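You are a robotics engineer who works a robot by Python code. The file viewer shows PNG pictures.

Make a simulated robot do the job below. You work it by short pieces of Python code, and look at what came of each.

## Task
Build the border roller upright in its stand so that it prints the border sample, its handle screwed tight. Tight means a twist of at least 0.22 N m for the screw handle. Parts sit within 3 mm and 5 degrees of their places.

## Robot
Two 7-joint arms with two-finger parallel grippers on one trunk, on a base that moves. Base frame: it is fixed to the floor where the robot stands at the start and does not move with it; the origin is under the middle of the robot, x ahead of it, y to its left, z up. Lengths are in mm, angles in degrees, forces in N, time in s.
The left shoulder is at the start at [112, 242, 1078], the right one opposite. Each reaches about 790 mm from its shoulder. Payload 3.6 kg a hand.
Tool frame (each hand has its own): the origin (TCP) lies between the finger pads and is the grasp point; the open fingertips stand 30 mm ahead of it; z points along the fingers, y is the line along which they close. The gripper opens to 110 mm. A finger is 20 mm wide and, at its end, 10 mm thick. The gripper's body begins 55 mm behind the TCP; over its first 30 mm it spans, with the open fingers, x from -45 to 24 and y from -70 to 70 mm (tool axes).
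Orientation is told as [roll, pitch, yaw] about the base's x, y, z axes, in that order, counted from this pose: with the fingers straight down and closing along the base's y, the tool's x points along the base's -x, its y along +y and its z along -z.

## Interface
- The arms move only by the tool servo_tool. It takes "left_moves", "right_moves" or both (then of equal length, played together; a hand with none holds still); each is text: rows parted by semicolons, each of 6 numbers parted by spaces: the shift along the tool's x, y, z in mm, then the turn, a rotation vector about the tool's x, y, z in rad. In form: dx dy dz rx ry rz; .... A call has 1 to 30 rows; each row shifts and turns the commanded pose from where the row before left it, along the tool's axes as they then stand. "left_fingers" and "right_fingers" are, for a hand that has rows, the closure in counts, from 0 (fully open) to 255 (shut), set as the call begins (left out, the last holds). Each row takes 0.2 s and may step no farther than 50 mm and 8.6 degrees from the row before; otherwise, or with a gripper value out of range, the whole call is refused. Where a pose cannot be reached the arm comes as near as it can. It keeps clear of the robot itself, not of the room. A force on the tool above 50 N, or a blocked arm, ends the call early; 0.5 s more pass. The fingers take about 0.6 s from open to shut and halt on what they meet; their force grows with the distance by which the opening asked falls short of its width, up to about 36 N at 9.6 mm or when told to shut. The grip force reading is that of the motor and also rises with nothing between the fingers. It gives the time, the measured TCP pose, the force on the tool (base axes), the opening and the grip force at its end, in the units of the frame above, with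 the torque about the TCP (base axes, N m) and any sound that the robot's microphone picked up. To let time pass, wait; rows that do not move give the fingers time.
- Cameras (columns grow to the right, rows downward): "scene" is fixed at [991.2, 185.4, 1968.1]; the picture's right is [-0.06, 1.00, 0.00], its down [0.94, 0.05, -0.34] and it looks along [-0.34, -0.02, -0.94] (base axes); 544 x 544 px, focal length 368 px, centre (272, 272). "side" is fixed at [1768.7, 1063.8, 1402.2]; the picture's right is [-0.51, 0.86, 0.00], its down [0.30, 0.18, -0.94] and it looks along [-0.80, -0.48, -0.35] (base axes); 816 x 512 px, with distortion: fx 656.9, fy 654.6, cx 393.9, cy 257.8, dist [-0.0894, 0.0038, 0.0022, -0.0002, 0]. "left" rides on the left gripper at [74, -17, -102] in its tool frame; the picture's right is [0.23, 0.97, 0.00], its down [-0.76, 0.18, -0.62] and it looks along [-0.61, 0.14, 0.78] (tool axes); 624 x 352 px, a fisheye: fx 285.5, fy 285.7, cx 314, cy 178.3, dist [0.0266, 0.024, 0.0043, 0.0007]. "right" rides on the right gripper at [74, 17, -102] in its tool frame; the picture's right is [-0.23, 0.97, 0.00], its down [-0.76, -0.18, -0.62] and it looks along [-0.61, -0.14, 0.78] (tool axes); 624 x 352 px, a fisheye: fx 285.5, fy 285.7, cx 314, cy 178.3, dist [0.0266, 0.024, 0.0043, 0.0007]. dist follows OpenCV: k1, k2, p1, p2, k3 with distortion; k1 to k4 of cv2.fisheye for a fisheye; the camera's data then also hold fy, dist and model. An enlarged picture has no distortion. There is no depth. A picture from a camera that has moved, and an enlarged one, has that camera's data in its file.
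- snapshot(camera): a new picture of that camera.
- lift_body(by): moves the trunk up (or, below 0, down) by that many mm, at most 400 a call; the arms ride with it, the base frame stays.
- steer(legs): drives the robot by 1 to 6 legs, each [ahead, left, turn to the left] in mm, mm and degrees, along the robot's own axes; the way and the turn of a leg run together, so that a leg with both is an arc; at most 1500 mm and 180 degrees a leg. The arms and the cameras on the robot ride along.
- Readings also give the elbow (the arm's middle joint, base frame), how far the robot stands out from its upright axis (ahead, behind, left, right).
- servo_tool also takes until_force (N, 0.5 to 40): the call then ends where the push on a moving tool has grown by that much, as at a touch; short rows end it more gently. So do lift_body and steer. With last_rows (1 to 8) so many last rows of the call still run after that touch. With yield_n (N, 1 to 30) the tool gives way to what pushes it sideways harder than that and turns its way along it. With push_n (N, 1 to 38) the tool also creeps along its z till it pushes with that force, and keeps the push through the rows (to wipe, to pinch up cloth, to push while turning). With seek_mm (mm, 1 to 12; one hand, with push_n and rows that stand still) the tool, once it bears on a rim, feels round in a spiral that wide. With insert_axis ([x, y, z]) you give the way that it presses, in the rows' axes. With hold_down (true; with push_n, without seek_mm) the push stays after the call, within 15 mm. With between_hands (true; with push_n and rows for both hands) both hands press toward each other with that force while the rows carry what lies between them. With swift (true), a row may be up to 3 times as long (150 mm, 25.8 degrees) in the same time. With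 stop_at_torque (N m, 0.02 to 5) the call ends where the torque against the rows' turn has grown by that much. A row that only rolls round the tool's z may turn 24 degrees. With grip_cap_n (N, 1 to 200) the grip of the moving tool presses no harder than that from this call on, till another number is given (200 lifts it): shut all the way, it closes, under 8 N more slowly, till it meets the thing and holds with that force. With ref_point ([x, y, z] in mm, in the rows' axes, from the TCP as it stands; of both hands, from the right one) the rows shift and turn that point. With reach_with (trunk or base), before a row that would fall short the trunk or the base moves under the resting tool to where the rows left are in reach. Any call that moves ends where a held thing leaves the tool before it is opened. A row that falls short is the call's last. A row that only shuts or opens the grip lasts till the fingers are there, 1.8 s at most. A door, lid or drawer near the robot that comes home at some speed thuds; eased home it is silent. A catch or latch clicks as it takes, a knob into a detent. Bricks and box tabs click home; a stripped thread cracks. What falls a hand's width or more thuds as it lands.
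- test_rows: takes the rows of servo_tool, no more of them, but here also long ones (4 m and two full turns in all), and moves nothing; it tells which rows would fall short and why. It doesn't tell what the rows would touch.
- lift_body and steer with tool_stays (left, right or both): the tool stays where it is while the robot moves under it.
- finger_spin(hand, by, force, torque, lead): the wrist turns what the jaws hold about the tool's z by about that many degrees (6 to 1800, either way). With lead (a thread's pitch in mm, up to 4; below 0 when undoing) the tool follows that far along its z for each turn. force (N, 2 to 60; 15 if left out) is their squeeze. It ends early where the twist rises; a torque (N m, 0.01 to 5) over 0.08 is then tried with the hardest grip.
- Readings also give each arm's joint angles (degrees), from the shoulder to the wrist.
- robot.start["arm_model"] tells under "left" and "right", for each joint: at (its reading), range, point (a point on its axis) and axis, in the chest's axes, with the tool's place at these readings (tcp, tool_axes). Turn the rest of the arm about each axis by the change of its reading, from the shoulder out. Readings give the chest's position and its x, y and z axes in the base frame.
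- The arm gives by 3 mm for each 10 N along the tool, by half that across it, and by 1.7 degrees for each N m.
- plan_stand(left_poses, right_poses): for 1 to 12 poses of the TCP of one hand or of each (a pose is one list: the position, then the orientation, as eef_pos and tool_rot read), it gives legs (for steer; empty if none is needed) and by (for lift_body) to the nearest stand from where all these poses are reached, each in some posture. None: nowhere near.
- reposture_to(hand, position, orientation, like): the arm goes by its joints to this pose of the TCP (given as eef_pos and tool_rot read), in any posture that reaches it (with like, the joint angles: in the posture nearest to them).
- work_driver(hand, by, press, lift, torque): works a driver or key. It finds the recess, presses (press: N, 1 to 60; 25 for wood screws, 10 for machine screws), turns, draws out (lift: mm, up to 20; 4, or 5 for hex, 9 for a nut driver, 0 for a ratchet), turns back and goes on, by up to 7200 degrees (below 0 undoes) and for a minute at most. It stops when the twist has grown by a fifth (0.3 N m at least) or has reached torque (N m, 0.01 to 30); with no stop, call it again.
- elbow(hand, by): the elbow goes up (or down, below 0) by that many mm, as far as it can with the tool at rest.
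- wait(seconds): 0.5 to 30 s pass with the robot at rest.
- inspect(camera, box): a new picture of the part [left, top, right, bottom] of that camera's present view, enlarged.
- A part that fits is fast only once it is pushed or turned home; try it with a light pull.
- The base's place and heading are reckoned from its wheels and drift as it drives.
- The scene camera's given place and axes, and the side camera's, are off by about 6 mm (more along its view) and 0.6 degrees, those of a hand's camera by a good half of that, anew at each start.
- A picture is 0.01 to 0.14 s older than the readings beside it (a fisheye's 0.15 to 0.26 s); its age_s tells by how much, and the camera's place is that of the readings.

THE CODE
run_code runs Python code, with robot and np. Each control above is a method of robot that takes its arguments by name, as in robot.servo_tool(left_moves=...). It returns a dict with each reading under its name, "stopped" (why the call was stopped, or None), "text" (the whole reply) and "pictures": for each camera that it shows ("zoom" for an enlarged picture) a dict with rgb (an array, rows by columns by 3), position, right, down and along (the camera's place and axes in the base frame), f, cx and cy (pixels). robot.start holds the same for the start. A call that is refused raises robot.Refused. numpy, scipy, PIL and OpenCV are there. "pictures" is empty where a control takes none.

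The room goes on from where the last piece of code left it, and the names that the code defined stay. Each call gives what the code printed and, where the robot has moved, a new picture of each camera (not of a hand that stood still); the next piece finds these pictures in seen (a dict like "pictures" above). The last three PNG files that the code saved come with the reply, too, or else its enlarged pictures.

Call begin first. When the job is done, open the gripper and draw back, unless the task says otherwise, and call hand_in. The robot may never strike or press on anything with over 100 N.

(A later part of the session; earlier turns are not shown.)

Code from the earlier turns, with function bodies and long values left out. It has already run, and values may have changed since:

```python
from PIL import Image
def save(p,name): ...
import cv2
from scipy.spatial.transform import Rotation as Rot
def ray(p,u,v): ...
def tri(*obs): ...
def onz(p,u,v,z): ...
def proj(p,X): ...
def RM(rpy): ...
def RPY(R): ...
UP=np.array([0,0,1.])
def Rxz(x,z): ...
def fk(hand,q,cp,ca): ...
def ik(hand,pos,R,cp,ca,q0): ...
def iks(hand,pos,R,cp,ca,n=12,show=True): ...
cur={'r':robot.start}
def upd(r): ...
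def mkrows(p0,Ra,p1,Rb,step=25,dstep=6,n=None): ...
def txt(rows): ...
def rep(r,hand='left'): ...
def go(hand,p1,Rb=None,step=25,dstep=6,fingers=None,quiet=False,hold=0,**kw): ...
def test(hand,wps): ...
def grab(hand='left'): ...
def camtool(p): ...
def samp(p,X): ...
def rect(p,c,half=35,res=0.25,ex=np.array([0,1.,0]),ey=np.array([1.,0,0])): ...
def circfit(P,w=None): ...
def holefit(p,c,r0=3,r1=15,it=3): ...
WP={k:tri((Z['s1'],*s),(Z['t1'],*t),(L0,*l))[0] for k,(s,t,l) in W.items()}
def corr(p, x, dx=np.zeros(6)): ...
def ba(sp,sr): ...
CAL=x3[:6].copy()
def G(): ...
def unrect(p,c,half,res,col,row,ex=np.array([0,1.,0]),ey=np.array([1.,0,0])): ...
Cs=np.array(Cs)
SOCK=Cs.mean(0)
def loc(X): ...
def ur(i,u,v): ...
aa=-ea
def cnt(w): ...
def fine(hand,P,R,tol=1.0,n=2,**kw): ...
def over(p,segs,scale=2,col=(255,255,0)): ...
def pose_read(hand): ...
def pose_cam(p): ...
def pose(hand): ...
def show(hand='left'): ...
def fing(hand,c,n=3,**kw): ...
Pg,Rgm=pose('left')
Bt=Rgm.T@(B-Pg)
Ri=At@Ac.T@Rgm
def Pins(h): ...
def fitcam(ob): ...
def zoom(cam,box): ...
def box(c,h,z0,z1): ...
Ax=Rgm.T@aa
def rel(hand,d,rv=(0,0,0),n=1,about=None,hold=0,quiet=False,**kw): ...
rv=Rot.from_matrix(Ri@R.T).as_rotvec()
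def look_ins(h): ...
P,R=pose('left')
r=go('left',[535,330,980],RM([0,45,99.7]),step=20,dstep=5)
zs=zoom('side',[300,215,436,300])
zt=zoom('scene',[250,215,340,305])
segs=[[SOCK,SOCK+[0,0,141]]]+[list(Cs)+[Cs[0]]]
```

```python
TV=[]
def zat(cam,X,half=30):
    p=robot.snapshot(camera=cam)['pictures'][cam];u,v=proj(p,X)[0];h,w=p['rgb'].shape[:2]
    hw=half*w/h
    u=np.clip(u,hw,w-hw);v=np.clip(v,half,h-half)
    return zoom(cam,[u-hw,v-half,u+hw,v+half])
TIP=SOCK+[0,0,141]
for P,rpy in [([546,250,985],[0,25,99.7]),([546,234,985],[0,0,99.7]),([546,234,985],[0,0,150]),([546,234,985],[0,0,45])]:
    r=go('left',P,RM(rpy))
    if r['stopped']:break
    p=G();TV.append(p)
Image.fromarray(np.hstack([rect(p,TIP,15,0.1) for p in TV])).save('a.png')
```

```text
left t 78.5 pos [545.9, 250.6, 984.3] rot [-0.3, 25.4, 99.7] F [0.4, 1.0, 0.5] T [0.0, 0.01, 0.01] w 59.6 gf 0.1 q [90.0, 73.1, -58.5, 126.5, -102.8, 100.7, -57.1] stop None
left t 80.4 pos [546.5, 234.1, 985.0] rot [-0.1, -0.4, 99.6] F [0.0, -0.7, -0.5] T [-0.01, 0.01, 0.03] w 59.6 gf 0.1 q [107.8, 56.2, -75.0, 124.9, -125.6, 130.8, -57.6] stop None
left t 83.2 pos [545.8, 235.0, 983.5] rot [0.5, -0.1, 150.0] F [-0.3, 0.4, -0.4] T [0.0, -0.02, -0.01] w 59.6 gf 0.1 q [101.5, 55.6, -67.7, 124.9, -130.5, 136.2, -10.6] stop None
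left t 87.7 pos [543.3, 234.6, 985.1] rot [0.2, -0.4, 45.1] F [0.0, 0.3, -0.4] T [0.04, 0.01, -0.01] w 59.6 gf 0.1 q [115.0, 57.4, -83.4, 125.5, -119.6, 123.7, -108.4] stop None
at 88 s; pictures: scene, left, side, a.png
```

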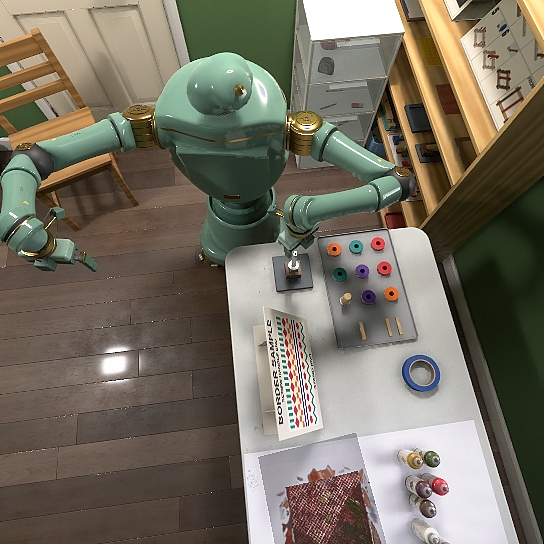

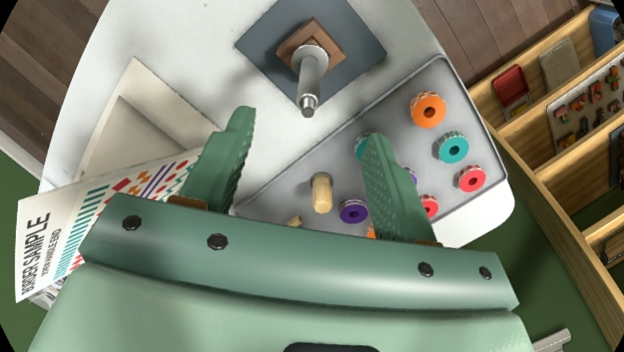

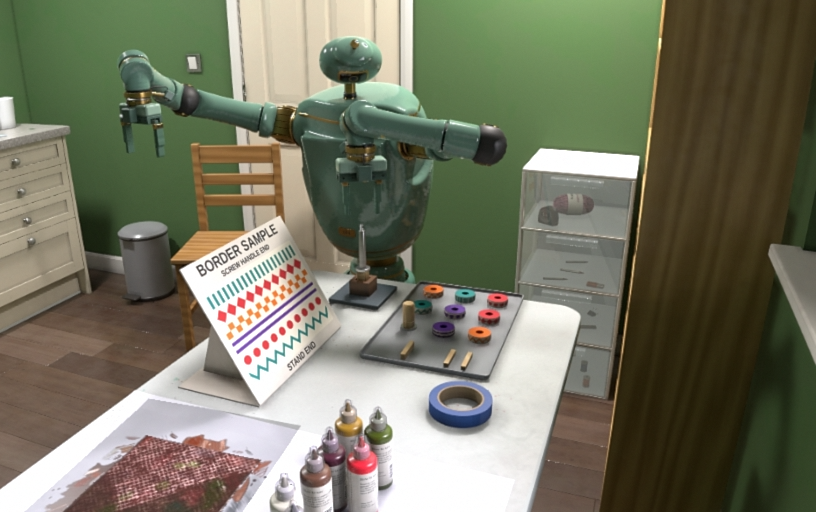

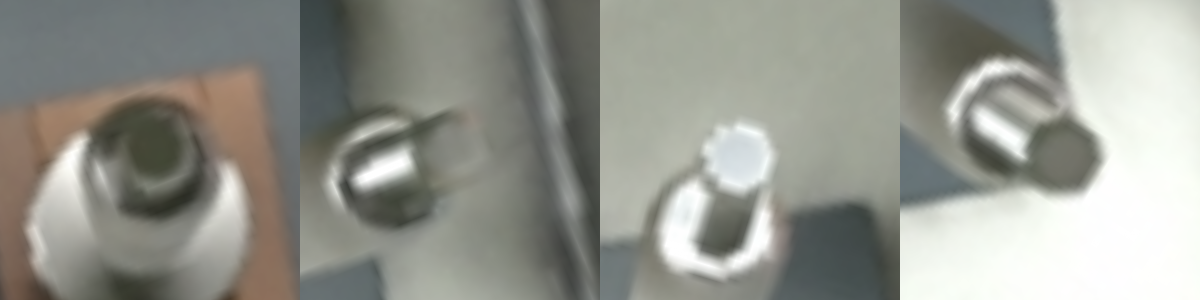

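```python
TIP,e=tri(*[unrect(TV[i],SOCK+[0,0,141],15,.1,u,v) for i,(u,v) in enumerate([(153,150),(152,152),(138,157),(162,156)])]);print(TIP,e)
RW=RM([0,28,101.3]);WT=np.array([-3.5,0,25.3])   # wheel centre in the tool frame
def Pw(center,R=RW): return np.array(center)-R@WT
def circ(c,r,n=48):
    t=np.linspace(0,2*np.pi,n);return np.array(c)+np.stack([np.cos(t),np.sin(t),0*t],1)*r
def hover(k):
    c=WP[k]-[0,0,8]
    go('left',Pw(c)+[0,0,130],RW,fingers=cnt(63),step=28,quiet=True)
    go('left',Pw(c)+[0,0,28],RW,step=18)
    p=G();h=holefit(p,WP[k],r1=13);print(k,h,WP[k]);show();print('   want',Pw(c)+[0,0,28])
    return p,h
go('left',[540,350,1000],RM([0,15,101.3]),quiet=True)
p,h=hover('tzig')
Image.fromarray(over(p,[circ(WP['tzig'],8.2),circ(WP['tzig'],25)])).save('a.png')
```

```text
[546.44 233.97 930.21] [0.47 0.08 1.31 0.93]
left t 93.9 pos [543.7, 404.5, 805.0] rot [0.2, 27.7, 101.3] F [0.1, -0.4, 0.0] T [0.01, 0.02, -0.01] w 62.8 gf 0.0 q [83.5, 89.6, -88.3, 107.8, -88.0, 70.3, -90.7] stop None
tzig (array([547.17, 398.13, 761.38]), np.float64(8.297157075627705), np.float64(0.9166666666666666)) [547.79 398.27 761.38]
   est [543.83 404.52 805.05] [  0.05  27.65 101.13]
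   want [546.07 406.89 805.36]
at 94 s; pictures: scene, left, side, a.png
```

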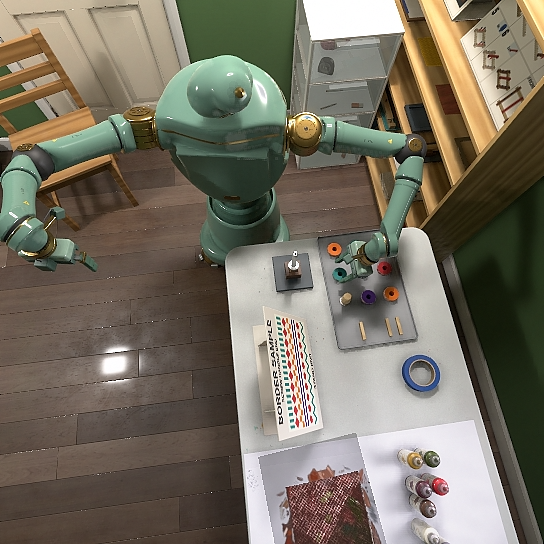

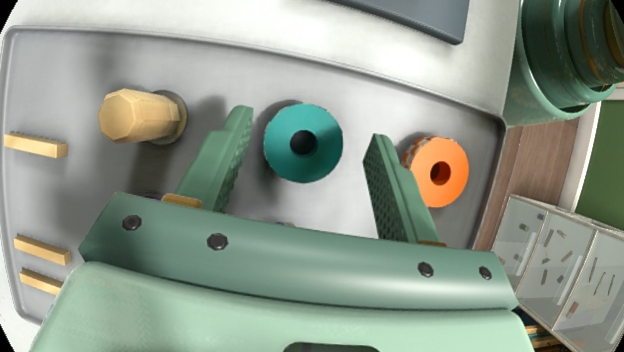

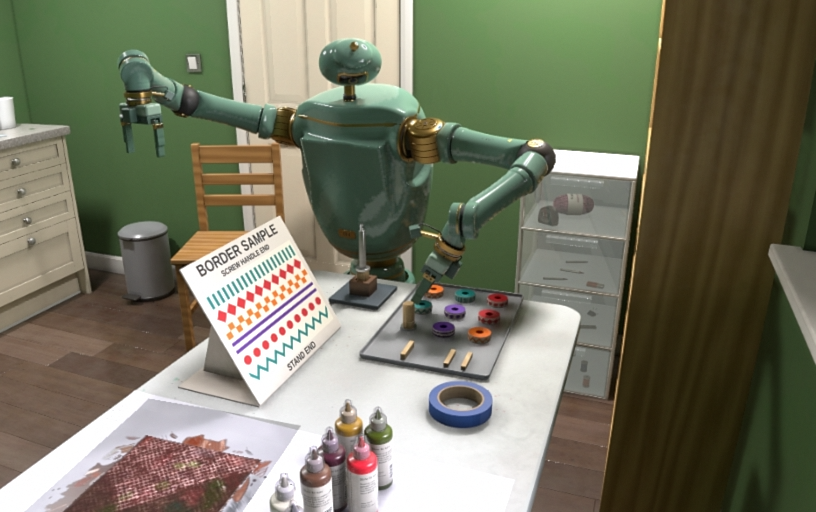

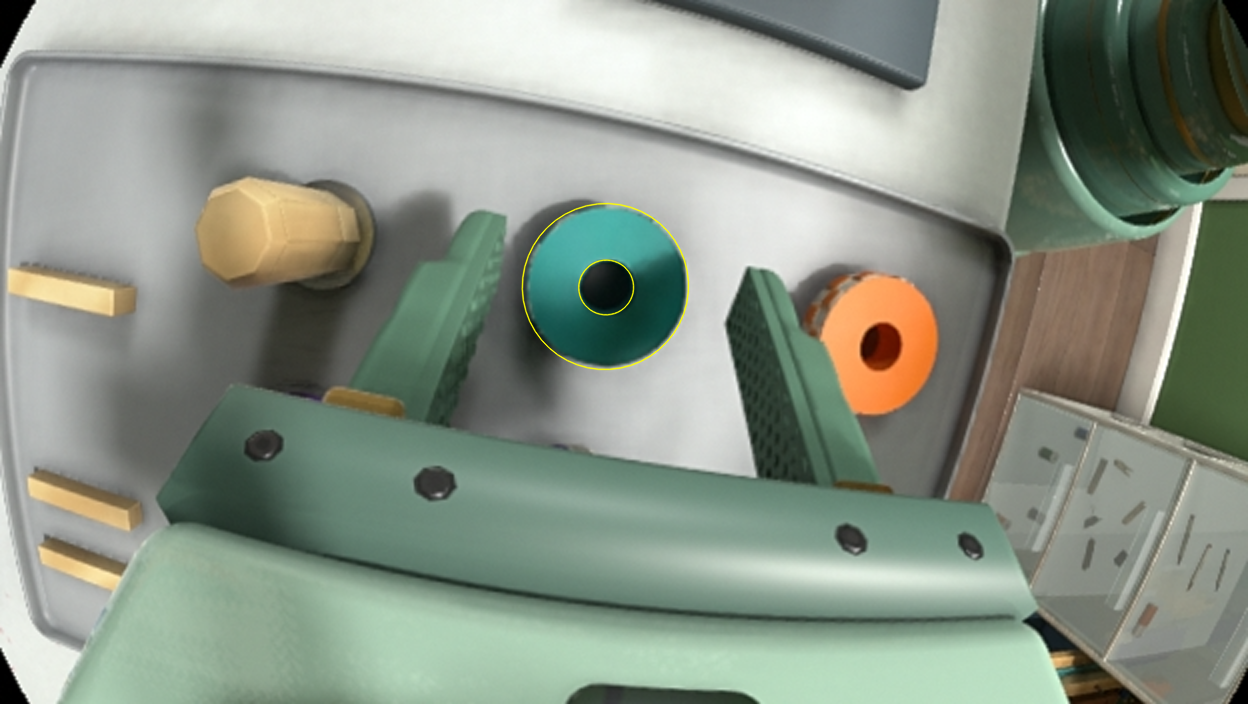

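```python
def descend(k,h):
    c=(h[0] if h is not None and h[2]>0.7 else WP[k]).copy();c[2]=WP[k][2]-8
    go('left',Pw(c)+[0,0,8],RW,step=5,until_force=4,hold=2,quiet=True)
    r=go('left',Pw(c),RW,step=2,until_force=3,hold=2)
    P,R=pose('left');print('   wheel in tool',R.T@(c-P),'low corner z',(P+R@[-10,0,30])[2])
    return c
cw=descend('tzig',h)
save(zoom('side',[370,250,506,335]),'a.png')
```

```text
left t 97.4 pos [546.7, 404.8, 776.1] rot [-0.2, 28.3, 101.1] F [0.4, 0.0, 1.4] T [0.01, -0.03, -0.03] w 62.8 gf 0.1 q [80.4, 87.6, -90.0, 105.1, -85.8, 64.8, -92.0] stop None
   wheel in tool [-5.39  0.86 24.46] low corner z 746.3132136029152
at 97 s; pictures: scene, left, side, a.png
```

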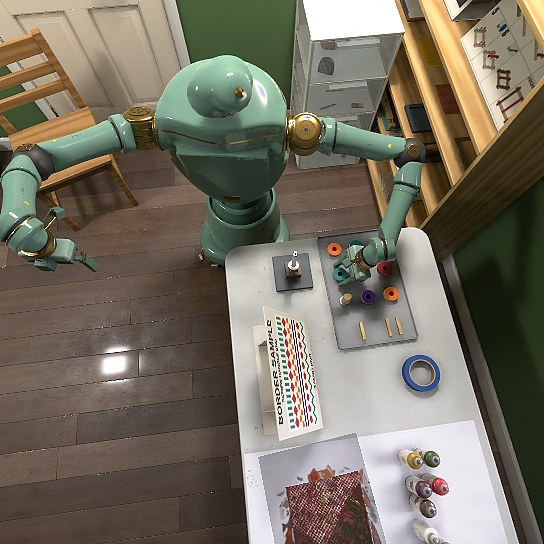

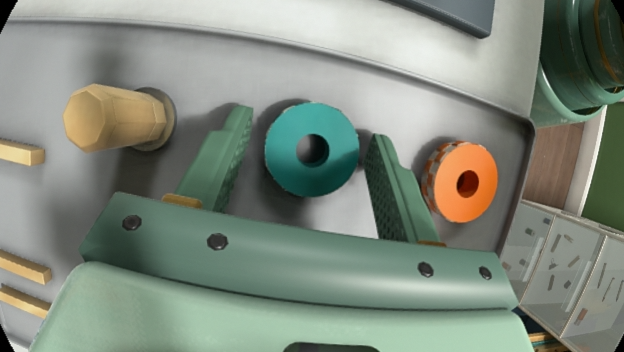

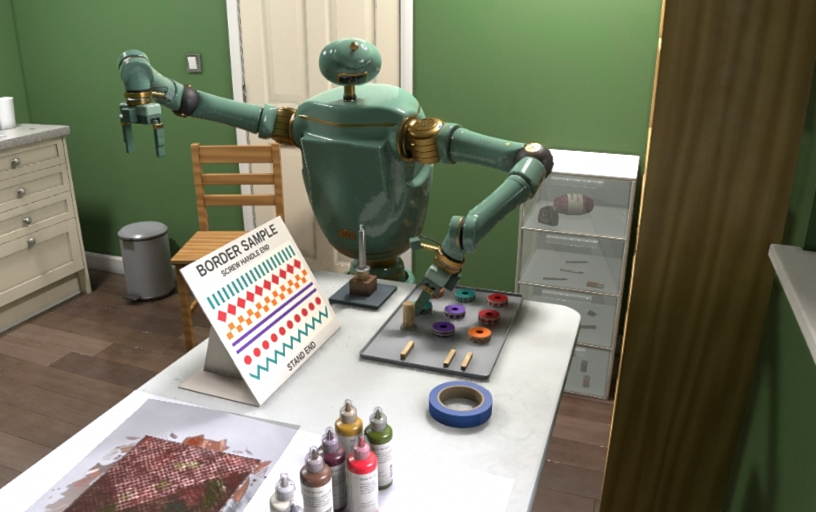

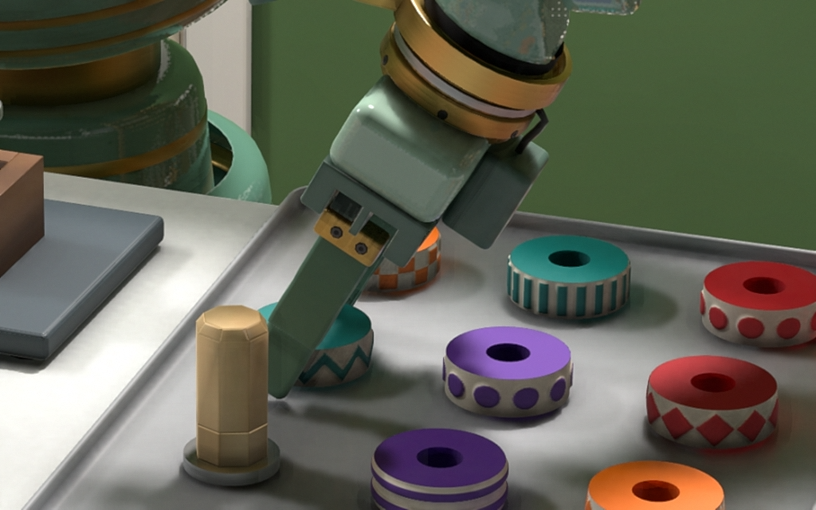

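```python
r=rel('left',[-1.0,2.0,0.8],n=1,hold=2);P,R=pose('left');print('   wheel in tool',R.T@(cw-P),'low corner z',(P+R@[-10,0,30])[2])
def closelift(cw):
    fing('left',cnt(53),2);fing('left',cnt(42),4)
    P,R=pose('left');wt=R.T@(cw-P);ax=R.T@UP
    pa=corr(cur['r']['pictures']['left'],CAL)
    r=rel('left',[0,0,8],n=2,quiet=True);r=rel('left',[0,0,40],n=3,hold=1)
    pb=G();print('wt',wt,'ax',ax)
    return wt,ax,pa,pb
wt,ax,pa,pb=closelift(cw)
Image.fromarray(np.vstack([cv2.resize(p['rgb'][70:230,200:440],None,fx=3,fy=3,interpolation=cv2.INTER_CUBIC) for p in (pa,pb)])).save('a.png')
save(zoom('side',[370,250,506,335]),'b.png')
```

```text
left t 98.1 pos [544.6, 407.7, 778.2] rot [-0.2, 28.3, 101.1] F [-0.5, -0.7, -0.3] T [-0.03, -0.01, -0.01] w 62.8 gf 0.1 q [80.4, 88.0, -89.9, 105.1, -85.6, 65.1, -92.5] stop None
   wheel in tool [-3.4  -0.06 25.69] low corner z 746.457832601863
left t 98.9 pos [545.0, 406.3, 777.8] rot [-0.3, 27.7, 101.1] F [0.5, 0.4, -0.5] T [-0.02, 0.0, -0.01] w 52.5 gf 0.0 q [80.5, 87.8, -89.8, 105.3, -86.5, 65.3, -91.8] stop None
left t 100.1 pos [544.5, 406.4, 777.7] rot [-0.5, 27.7, 101.0] F [1.2, -0.1, 0.2] T [0.01, -0.05, -0.01] w 48.7 gf 21.7 q [80.4, 88.0, -89.9, 105.5, -86.4, 65.0, -91.8] stop None
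Traceback (most recent call last):
  File "code27", line 9, in <module>
    wt,ax,pa,pb=closelift(cw)
                ~~~~~~~~~^^^^
  File "code27", line 5, in closelift
    pa=corr(cur['r']['pictures']['left'],CAL)
            ~~~~~~~~~~~~~~~~~~~~^^^^^^^^
KeyError: 'left'
at 100 s; pictures: scene, left, side
```

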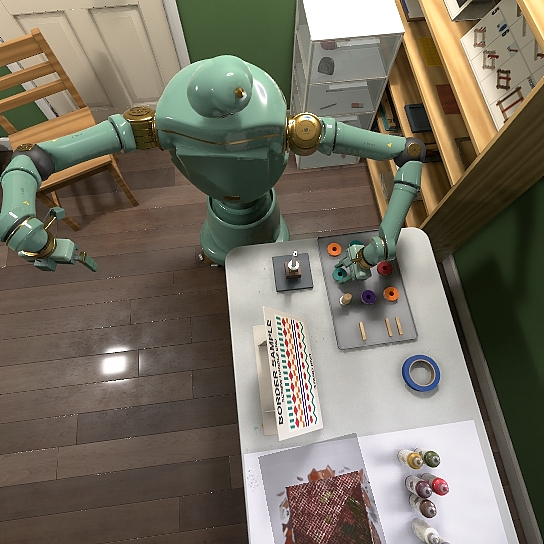

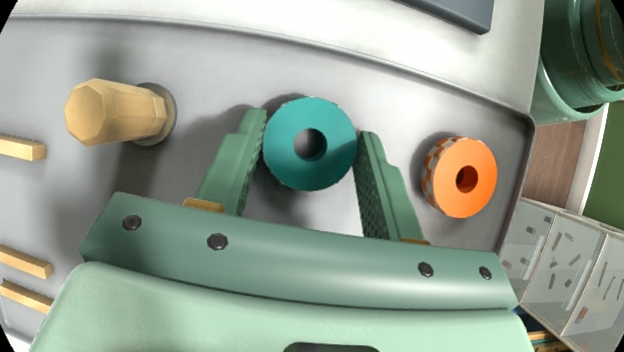

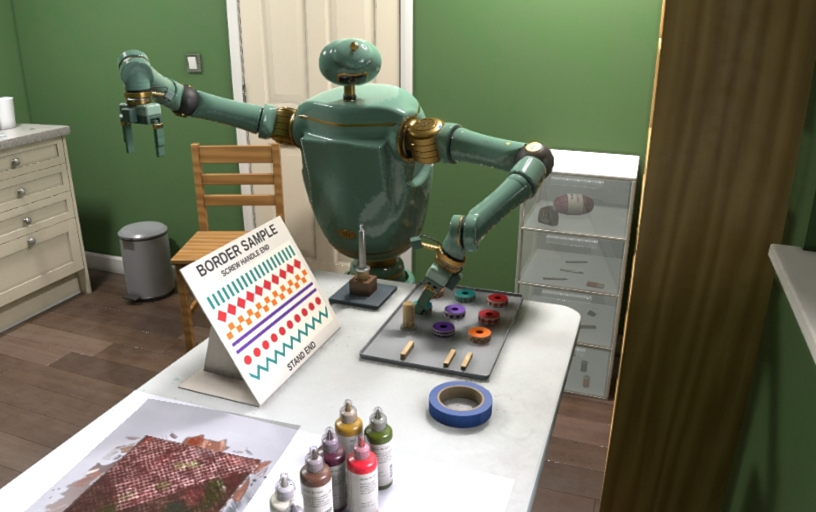

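```python
def snap(): return corr(dict(robot.snapshot(camera='left')['pictures']['left']),CAL)
def lift(cw):
    pa=G();P,R=pose_cam(pa);h=holefit(pa,cw+[0,0,8],r1=13);print('held fit',h)
    top=h[0] if h is not None and h[2]>0.7 else cw+[0,0,8]
    wt=R.T@(top-[0,0,8]-P);ax=R.T@UP
    r=rel('left',[0,0,8],n=2,quiet=True);r=rel('left',[0,0,40],n=3,hold=1)
    pb=G();P,R=pose_cam(pb);ex=P+R@(wt+8*ax);h=holefit(pb,ex,r1=13);print('wt',wt,'ax',ax,'shift after lift',None if h is None else (h[0]-ex,h[1:]))
    Image.fromarray(np.vstack([cv2.resize(p['rgb'][70:230,200:440],None,fx=3,fy=3,interpolation=cv2.INTER_CUBIC) for p in (pa,pb)])).save('a.png')
    return wt,ax
wt,ax=lift(cw)
save(zoom('side',[370,250,506,335]),'b.png')
```

```text
held fit (array([547.44, 401.7 , 761.38]), np.float64(10.525737666700508), np.float64(0.4166666666666667))
left t 102.6 pos [545.2, 407.2, 827.6] rot [-0.2, 27.7, 101.0] F [-0.1, -0.3, -0.4] T [-0.01, -0.02, -0.01] w 48.7 gf 21.7 q [83.6, 91.1, -84.9, 108.9, -88.6, 73.8, -91.0] stop None
wt [-3.15  0.07 26.83] ax [ 0.46 -0.01 -0.89] shift after lift (array([0.95, 1.02, 0.  ]), (np.float64(8.412518296134978), np.float64(0.6527777777777778)))
at 103 s; pictures: scene, left, side, a.png, b.png
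```

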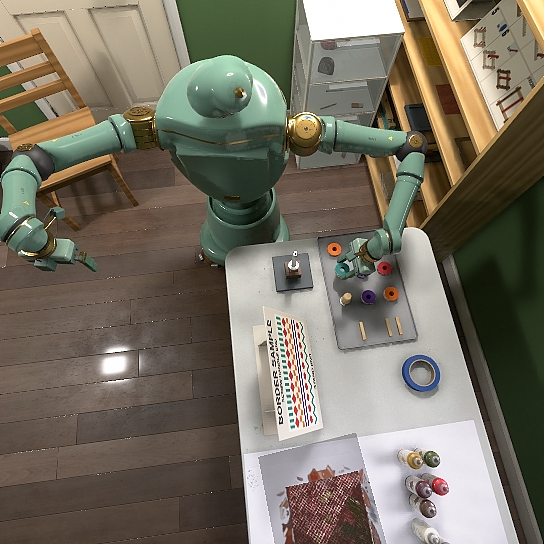

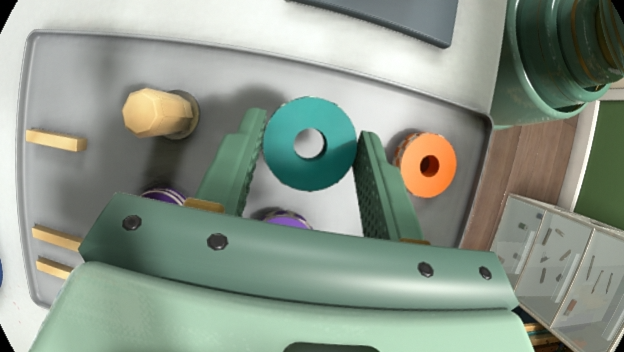

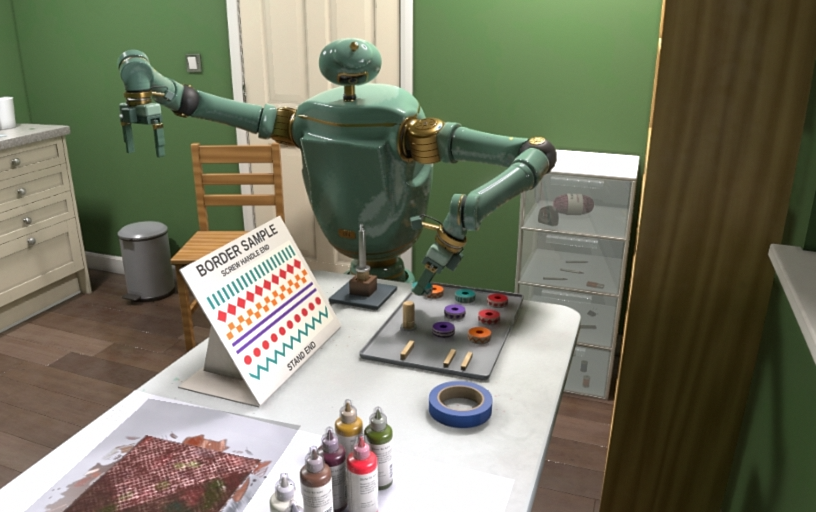

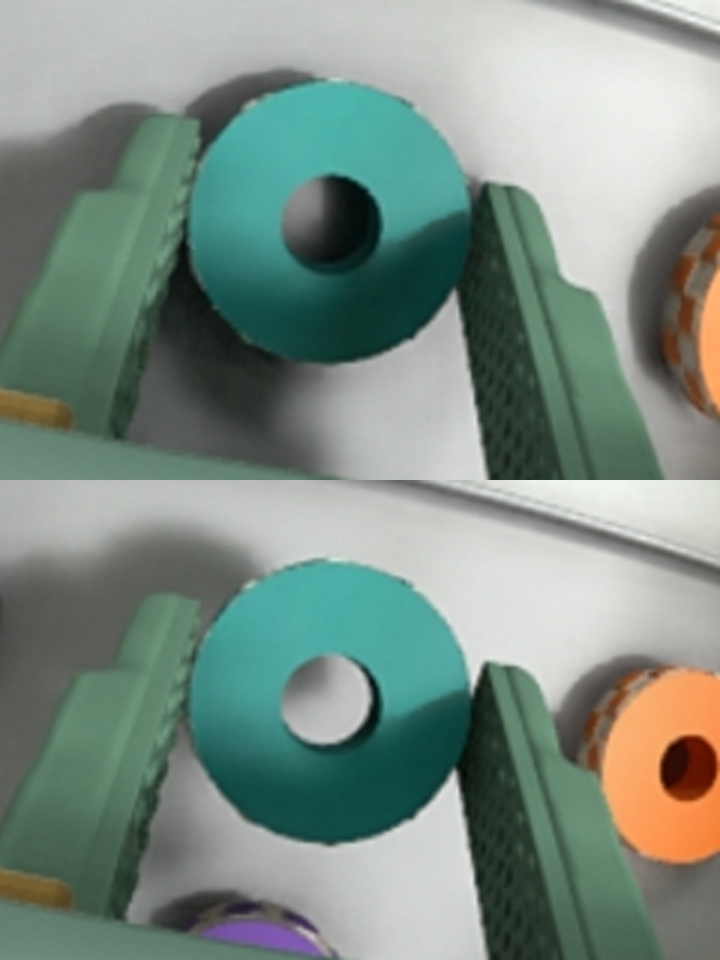

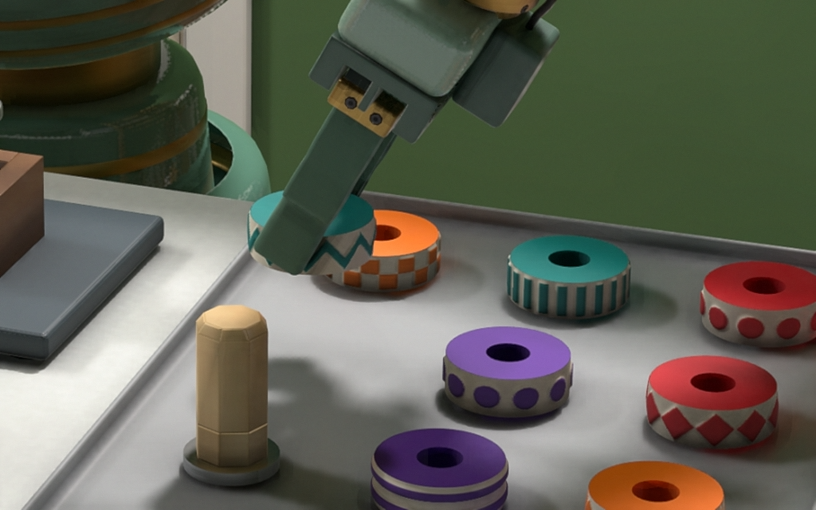

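```python
from scipy.optimize import minimize
def ringfit(p,c,rad=8.25,rng=3.5):
    c=np.array(c,float);t=np.linspace(0,2*np.pi,60,endpoint=False);u=np.stack([np.cos(t),np.sin(t),0*t],1)
    def score(ds):
        C=c+np.c_[ds,np.zeros(len(ds))]
        a=np.log(samp(p,C[:,None]+u*(rad+0.4))+12);b=np.log(samp(p,C[:,None]+u*(rad-0.4))+12)
        return np.sqrt(np.minimum(np.linalg.norm(a-b,axis=2),0.6)).mean(1)
    best=np.zeros(2)
    for R_,s in [(rng,0.35),(0.5,0.07)]:
        g=np.arange(-R_,R_+1e-6,s);ds=best+np.array([(a,b) for a in g for b in g]);sc=np.nan_to_num(score(ds));best=ds[sc.argmax()]
    return c+[*best,0],sc.max()
def inhand(wt,ax):
    p=snap();P,R=pose_cam(p);ex=P+R@(wt+8*ax);t,s=ringfit(p,ex);print('in hand shift',t-ex,s)
    return R.T@(t-P)-8*ax
wt=inhand(wt,ax);print(wt)
def level(ax,R=RW):
    v=R@ax;rv=np.cross(v,UP);return Rot.from_rotvec(rv).as_matrix()@R
def carry(wt,ax):
    Rl=level(ax);P,R=pose('left')
    go('left',[P[0]*0.7+546*0.3,min(P[1],440),995],Rl,step=25,quiet=True)
    go('left',TIP+[0,0,35]-Rl@wt,Rl,step=22,hold=2,quiet=True)
    go('left',TIP+[0,0,13]-Rl@wt,Rl,step=6,hold=2,until_force=3)
    return Rl
def peek(wt,ax,name='a.png',z=None):
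    p=G();P,R=pose_cam(p);Wc=P+R@wt;print('wheel centre - tip',Wc-TIP,'axis',R@ax)
    pz=zat('left',Wc,40)
    im=over(pz,[circ(Wc+[0,0,8],8.25),circ([*Wc[:2],TIP[2]],3.6)],2)
    zs=zoom('side',[300,195,436,280])
    b=over(zs,[[Wc-[0,0,8],Wc+[0,0,8]],[TIP,TIP-[0,0,16]]],2)[:704,400:1100]
    Image.fromarray(np.hstack([im[:,274:974],b])).save(name);return p,Wc
Rl=carry(wt,ax);p,Wc=peek(wt,ax)
```

```text
in hand shift [1.11 1.18 0.  ] 0.6586346481958975
[-3.99 -1.24 26.4 ]
left t 108.3 pos [543.4, 242.2, 968.2] rot [-0.3, 27.7, 101.4] F [-0.8, 0.0, -0.2] T [0.0, 0.04, 0.02] w 48.7 gf 20.9 q [96.4, 75.7, -68.0, 129.3, -98.7, 91.5, -51.9] stop None
wheel centre - tip [-1.07 -2.78 11.92] axis [0. 0. 1.]
Traceback (most recent call last):
  File "code29", line 31, in <module>
    Rl=carry(wt,ax);p,Wc=peek(wt,ax)
                         ~~~~^^^^^^^
  File "code29", line 30, in peek
    Image.fromarray(np.hstack([im[:,274:974],b])).save(name);return p,Wc
                    ~~~~~~~~~^^^^^^^^^^^^^^^^^^^
ValueError: all the input array dimensions except for the concatenation axis must match exactly, but along dimension 0, the array at index 0 has size 1248 and the array at index 1 has size 704
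at 109 s; pictures: scene, left, side, 214_zoom.png, 215_zoom.png
```

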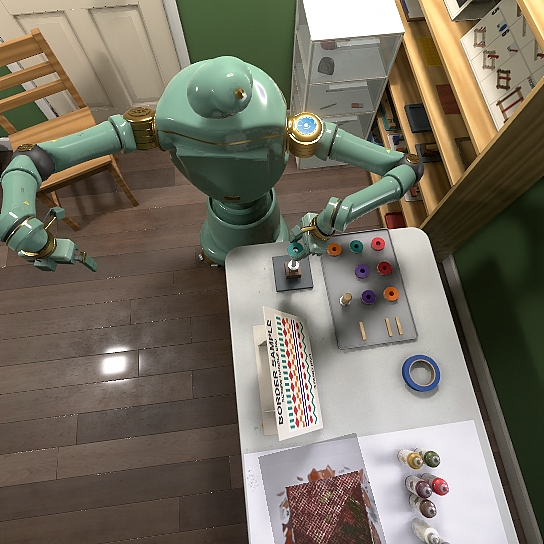

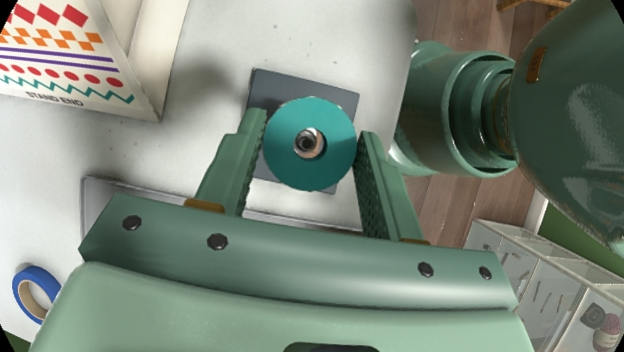

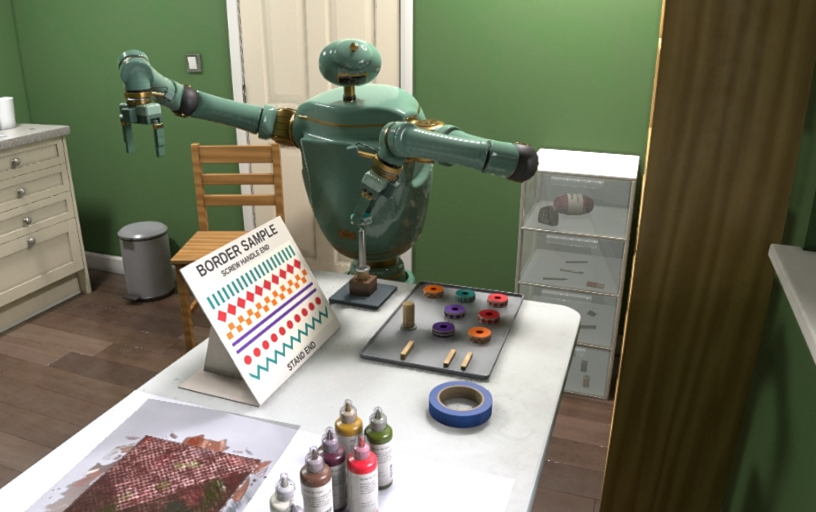

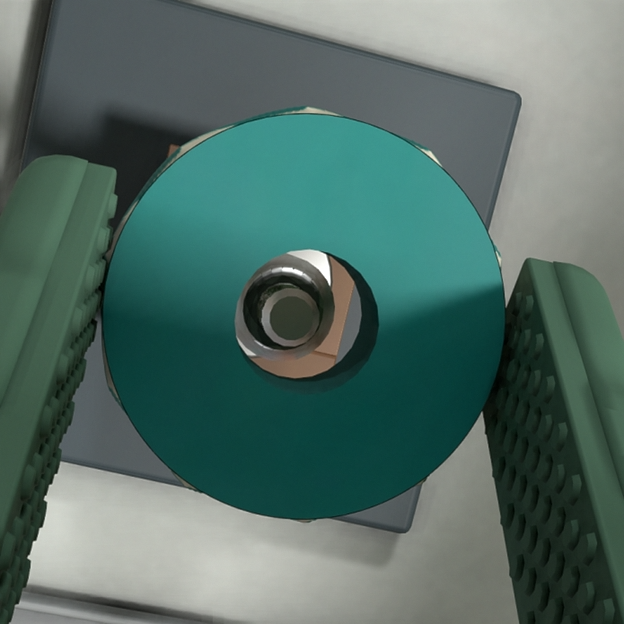

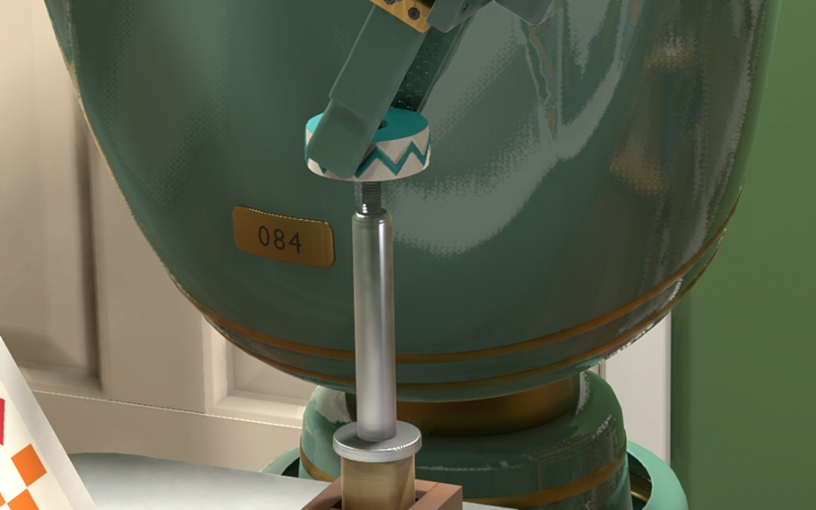

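```python
def ringfit2(p,c,rads,rng=3.5,dr=0.2):
    c=np.array(c,float);t=np.linspace(0,2*np.pi,72,endpoint=False);u=np.stack([np.cos(t),np.sin(t),0*t],1)
    def score(ds,rad):
        C=c+np.c_[ds,np.zeros(len(ds))]
        a=np.log(samp(p,C[:,None]+u*(rad+dr))+12);b=np.log(samp(p,C[:,None]+u*(rad-dr))+12)
        return np.nan_to_num(np.sqrt(np.minimum(np.linalg.norm(a-b,axis=2),0.5)).mean(1))
    out=[]
    for rad in rads:
        best=np.zeros(2)
        for R_,s in [(rng,0.25),(0.3,0.06)]:
            g=np.arange(-R_,R_+1e-6,s);ds=best+np.array([(a,b) for a in g for b in g]);sc=score(ds,rad);best=ds[sc.argmax()]
        out.append((sc.max(),rad,c+[*best,0]))
    s,rad,cc=max(out,key=lambda o:o[0]);return cc,rad,s
def peek(wt,ax,name='a.png'):
    upd(robot.wait(seconds=0.5));P,R=pose('left');Wc=P+R@wt
    pz=zat('left',Wc,40);P,R=pose_cam(snap());Wc=P+R@wt
    H,rh,sh=ringfit2(pz,Wc+[0,0,8],[8.1,8.3,8.5],2.0)
    T,rt,st_=ringfit2(pz,TIP,[3.2,3.45],2.5)
    print('wheel-tip (kin)',Wc-TIP,'hole',H-Wc,rh,round(sh,2),'tip',T-TIP,rt,round(st_,2),'offset',(T-H)[:2],'axis',R@ax)
    Image.fromarray(over(pz,[circ(H,rh),circ(T,rt)],1)).save(name);return (T-H)[:2],Wc
off,Wc=peek(wt,ax,'a.png')
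rel('left',[*off,-3],n=2,hold=2)
off,Wc=peek(wt,ax,'b.png')
```

```text
wheel-tip (kin) [-1.07 -2.78 11.92] hole [-0.37  0.12  8.  ] 8.5 0.65 tip [-1.63 -2.31  0.  ] 3.45 0.6 offset [-0.19  0.35] axis [0. 0. 1.]
left t 110.2 pos [544.1, 241.7, 966.1] rot [-0.3, 27.7, 101.4] F [0.6, 0.4, 0.0] T [-0.03, 0.02, 0.01] w 48.7 gf 21.6 q [96.1, 76.0, -68.1, 129.2, -98.8, 91.1, -52.2] stop None
wheel-tip (kin) [ 0.55 -0.05 10.52] hole [-0.38  0.06  8.  ] 8.5 0.65 tip [-0.31 -0.81  0.  ] 3.45 0.61 offset [-0.48 -0.82] axis [ 0. -0.  1.]
at 111 s; pictures: scene, side, a.png, b.png
```

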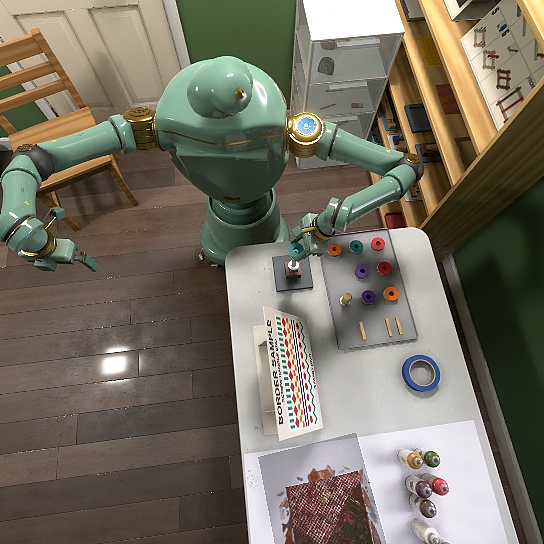

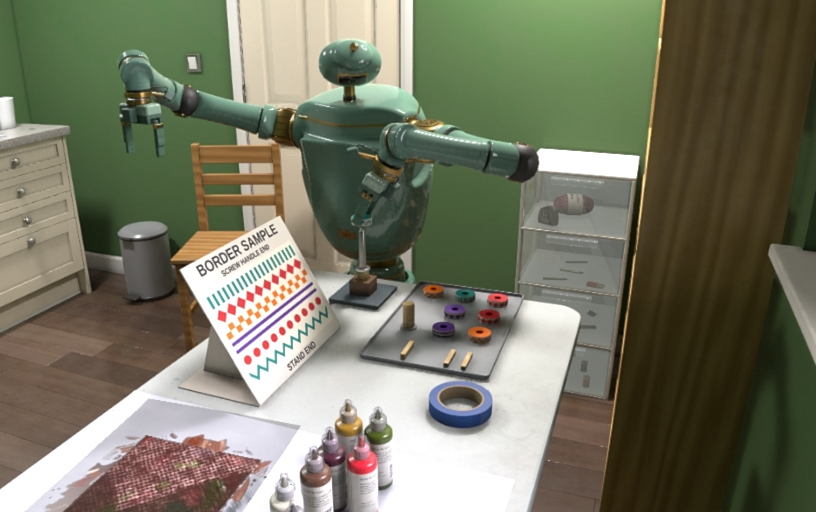

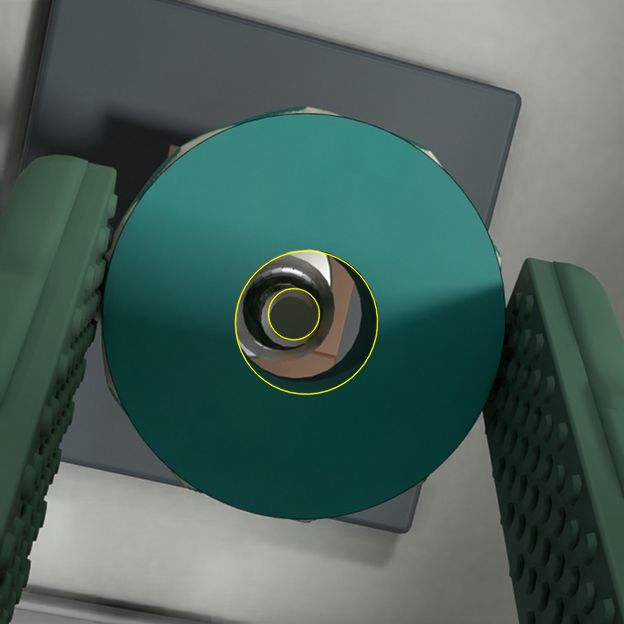

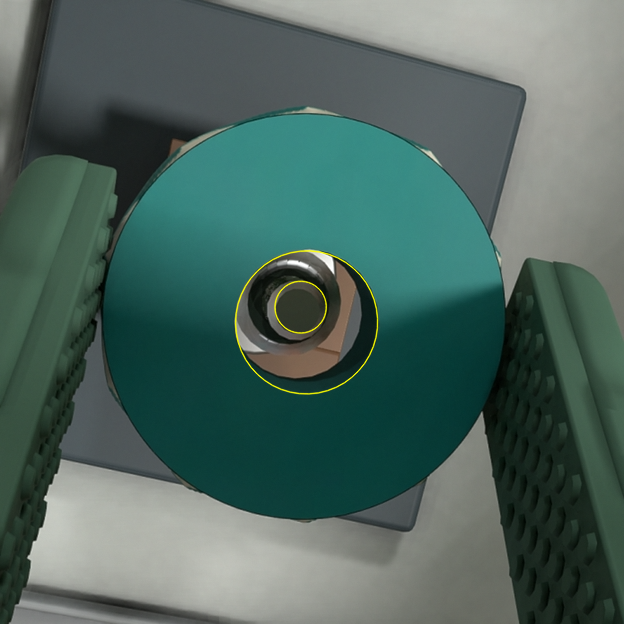

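```python
def wz(wt):
    P,R=pose('left');P2,R2=pose_read('left');return ((P+R@wt)+(P2+R2@wt))/2
rel('left',[off[0]*0.8,off[1]*0.8,-2],n=1,quiet=True)
r=rel('left',[0,0,-32],n=12,until_force=4,hold=2);print(wz(wt))
if not r['stopped']:
    r=rel('left',[0,0,-(wz(wt)[2]-826.6-8)],n=16,until_force=4,hold=2);print(wz(wt))
save(zoom('side',[300,205,436,290]),'a.png')
```

```text
left t 114.2 pos [542.1, 241.1, 932.5] rot [-0.3, 27.7, 101.4] F [-0.5, 0.4, -0.4] T [0.0, 0.0, 0.01] w 48.7 gf 21.5 q [91.3, 76.8, -70.1, 130.5, -101.0, 85.4, -51.3] stop None
[545.26 232.64 907.11]
left t 118.0 pos [544.9, 240.1, 858.4] rot [-0.3, 27.7, 101.4] F [0.4, 0.6, 0.0] T [0.01, 0.01, -0.03] w 48.7 gf 21.6 q [81.7, 76.4, -74.9, 129.5, -106.6, 74.1, -50.0] stop None
[547.71 232.64 833.69]
at 118 s; pictures: scene, left, side, a.png
```

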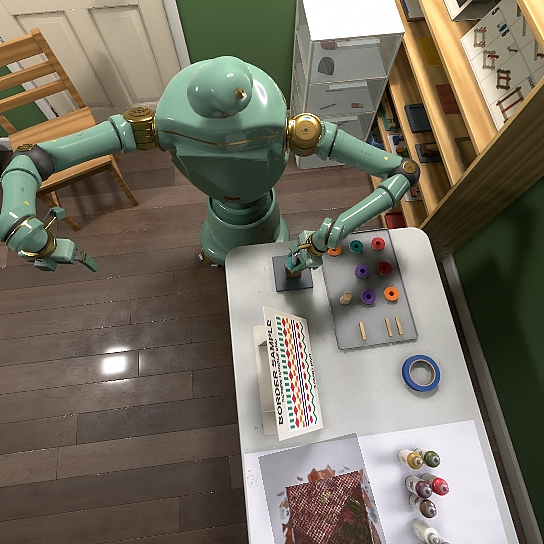

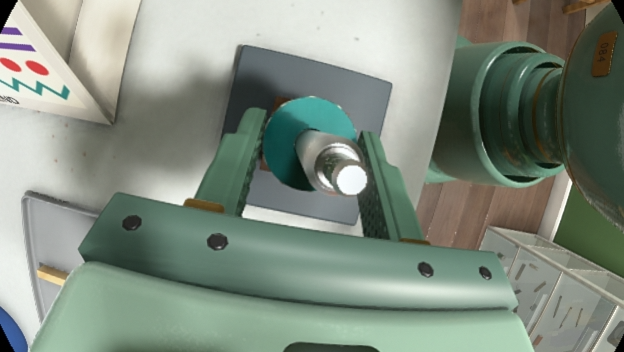

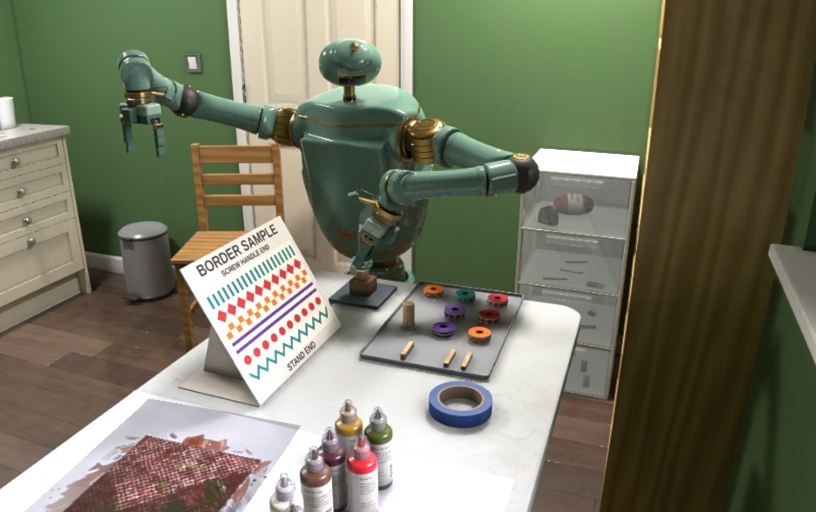

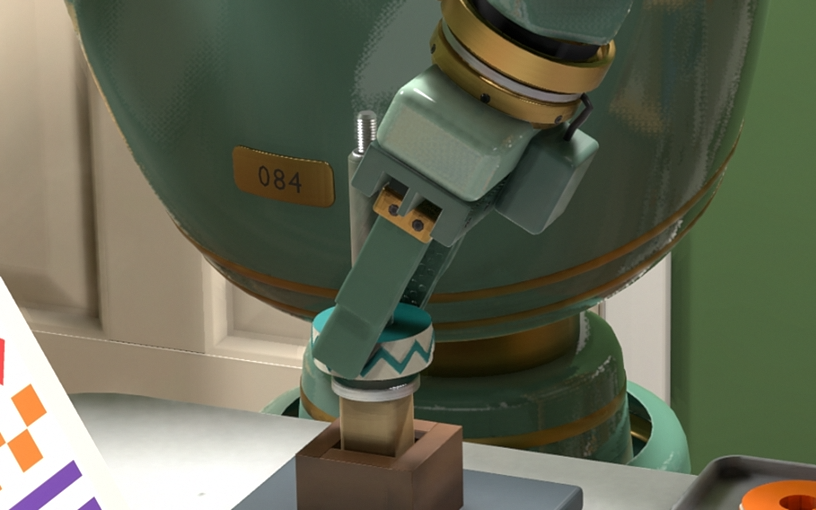

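```python
def seat_release(wt,zexp):
    d=wz(wt)[2]-zexp+4
    r=rel('left',[0,0,-d],n=max(2,int(d/1.3)),until_force=3);z=wz(wt);print('seated at',z,'expected',zexp)
    if abs(z[2]-zexp)>2.5: print('NOT SEATED?');return False
    fing('left',cnt(63),3)
    P,R=pose('left');go('left',P-R[:,2]*50+[0,0,10],R,step=12,quiet=True)
    P,R=pose('left');go('left',[540,340,max(P[2]+20,960)],RW,step=25,quiet=True)
    return True
if seat_release(wt,826.6):
    save(zoom('side',[300,215,436,300]),'b.png')
    test('left',[(Pw(WP['rdot'])+[0,0,120],RW),(Pw(WP['rdot'])-[0,0,8],RW)])
```

```text
left t 120.0 pos [545.2, 240.6, 853.4] rot [-0.2, 27.7, 101.4] F [-0.4, 0.8, -0.9] T [-0.01, 0.04, -0.03] w 48.7 gf 22.4 q [80.8, 76.3, -75.2, 129.2, -107.1, 73.2, -50.0] stop stopped in row 7 (left hand): the force on the tool changed by as much as was asked; the commanded pose now lies on the row's line, as far along as the tool got
seated at [547.52 232.75 828.05] expected 826.6
left t 121.1 pos [543.4, 240.9, 852.1] rot [-0.2, 27.7, 101.4] F [-0.2, -0.4, -0.4] T [0.0, 0.0, 0.01] w 62.7 gf 0.0 q [80.7, 76.3, -75.2, 129.3, -107.1, 73.1, -50.0] stop None
every row is in reach
at 124 s; pictures: scene, left, side, b.png
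```

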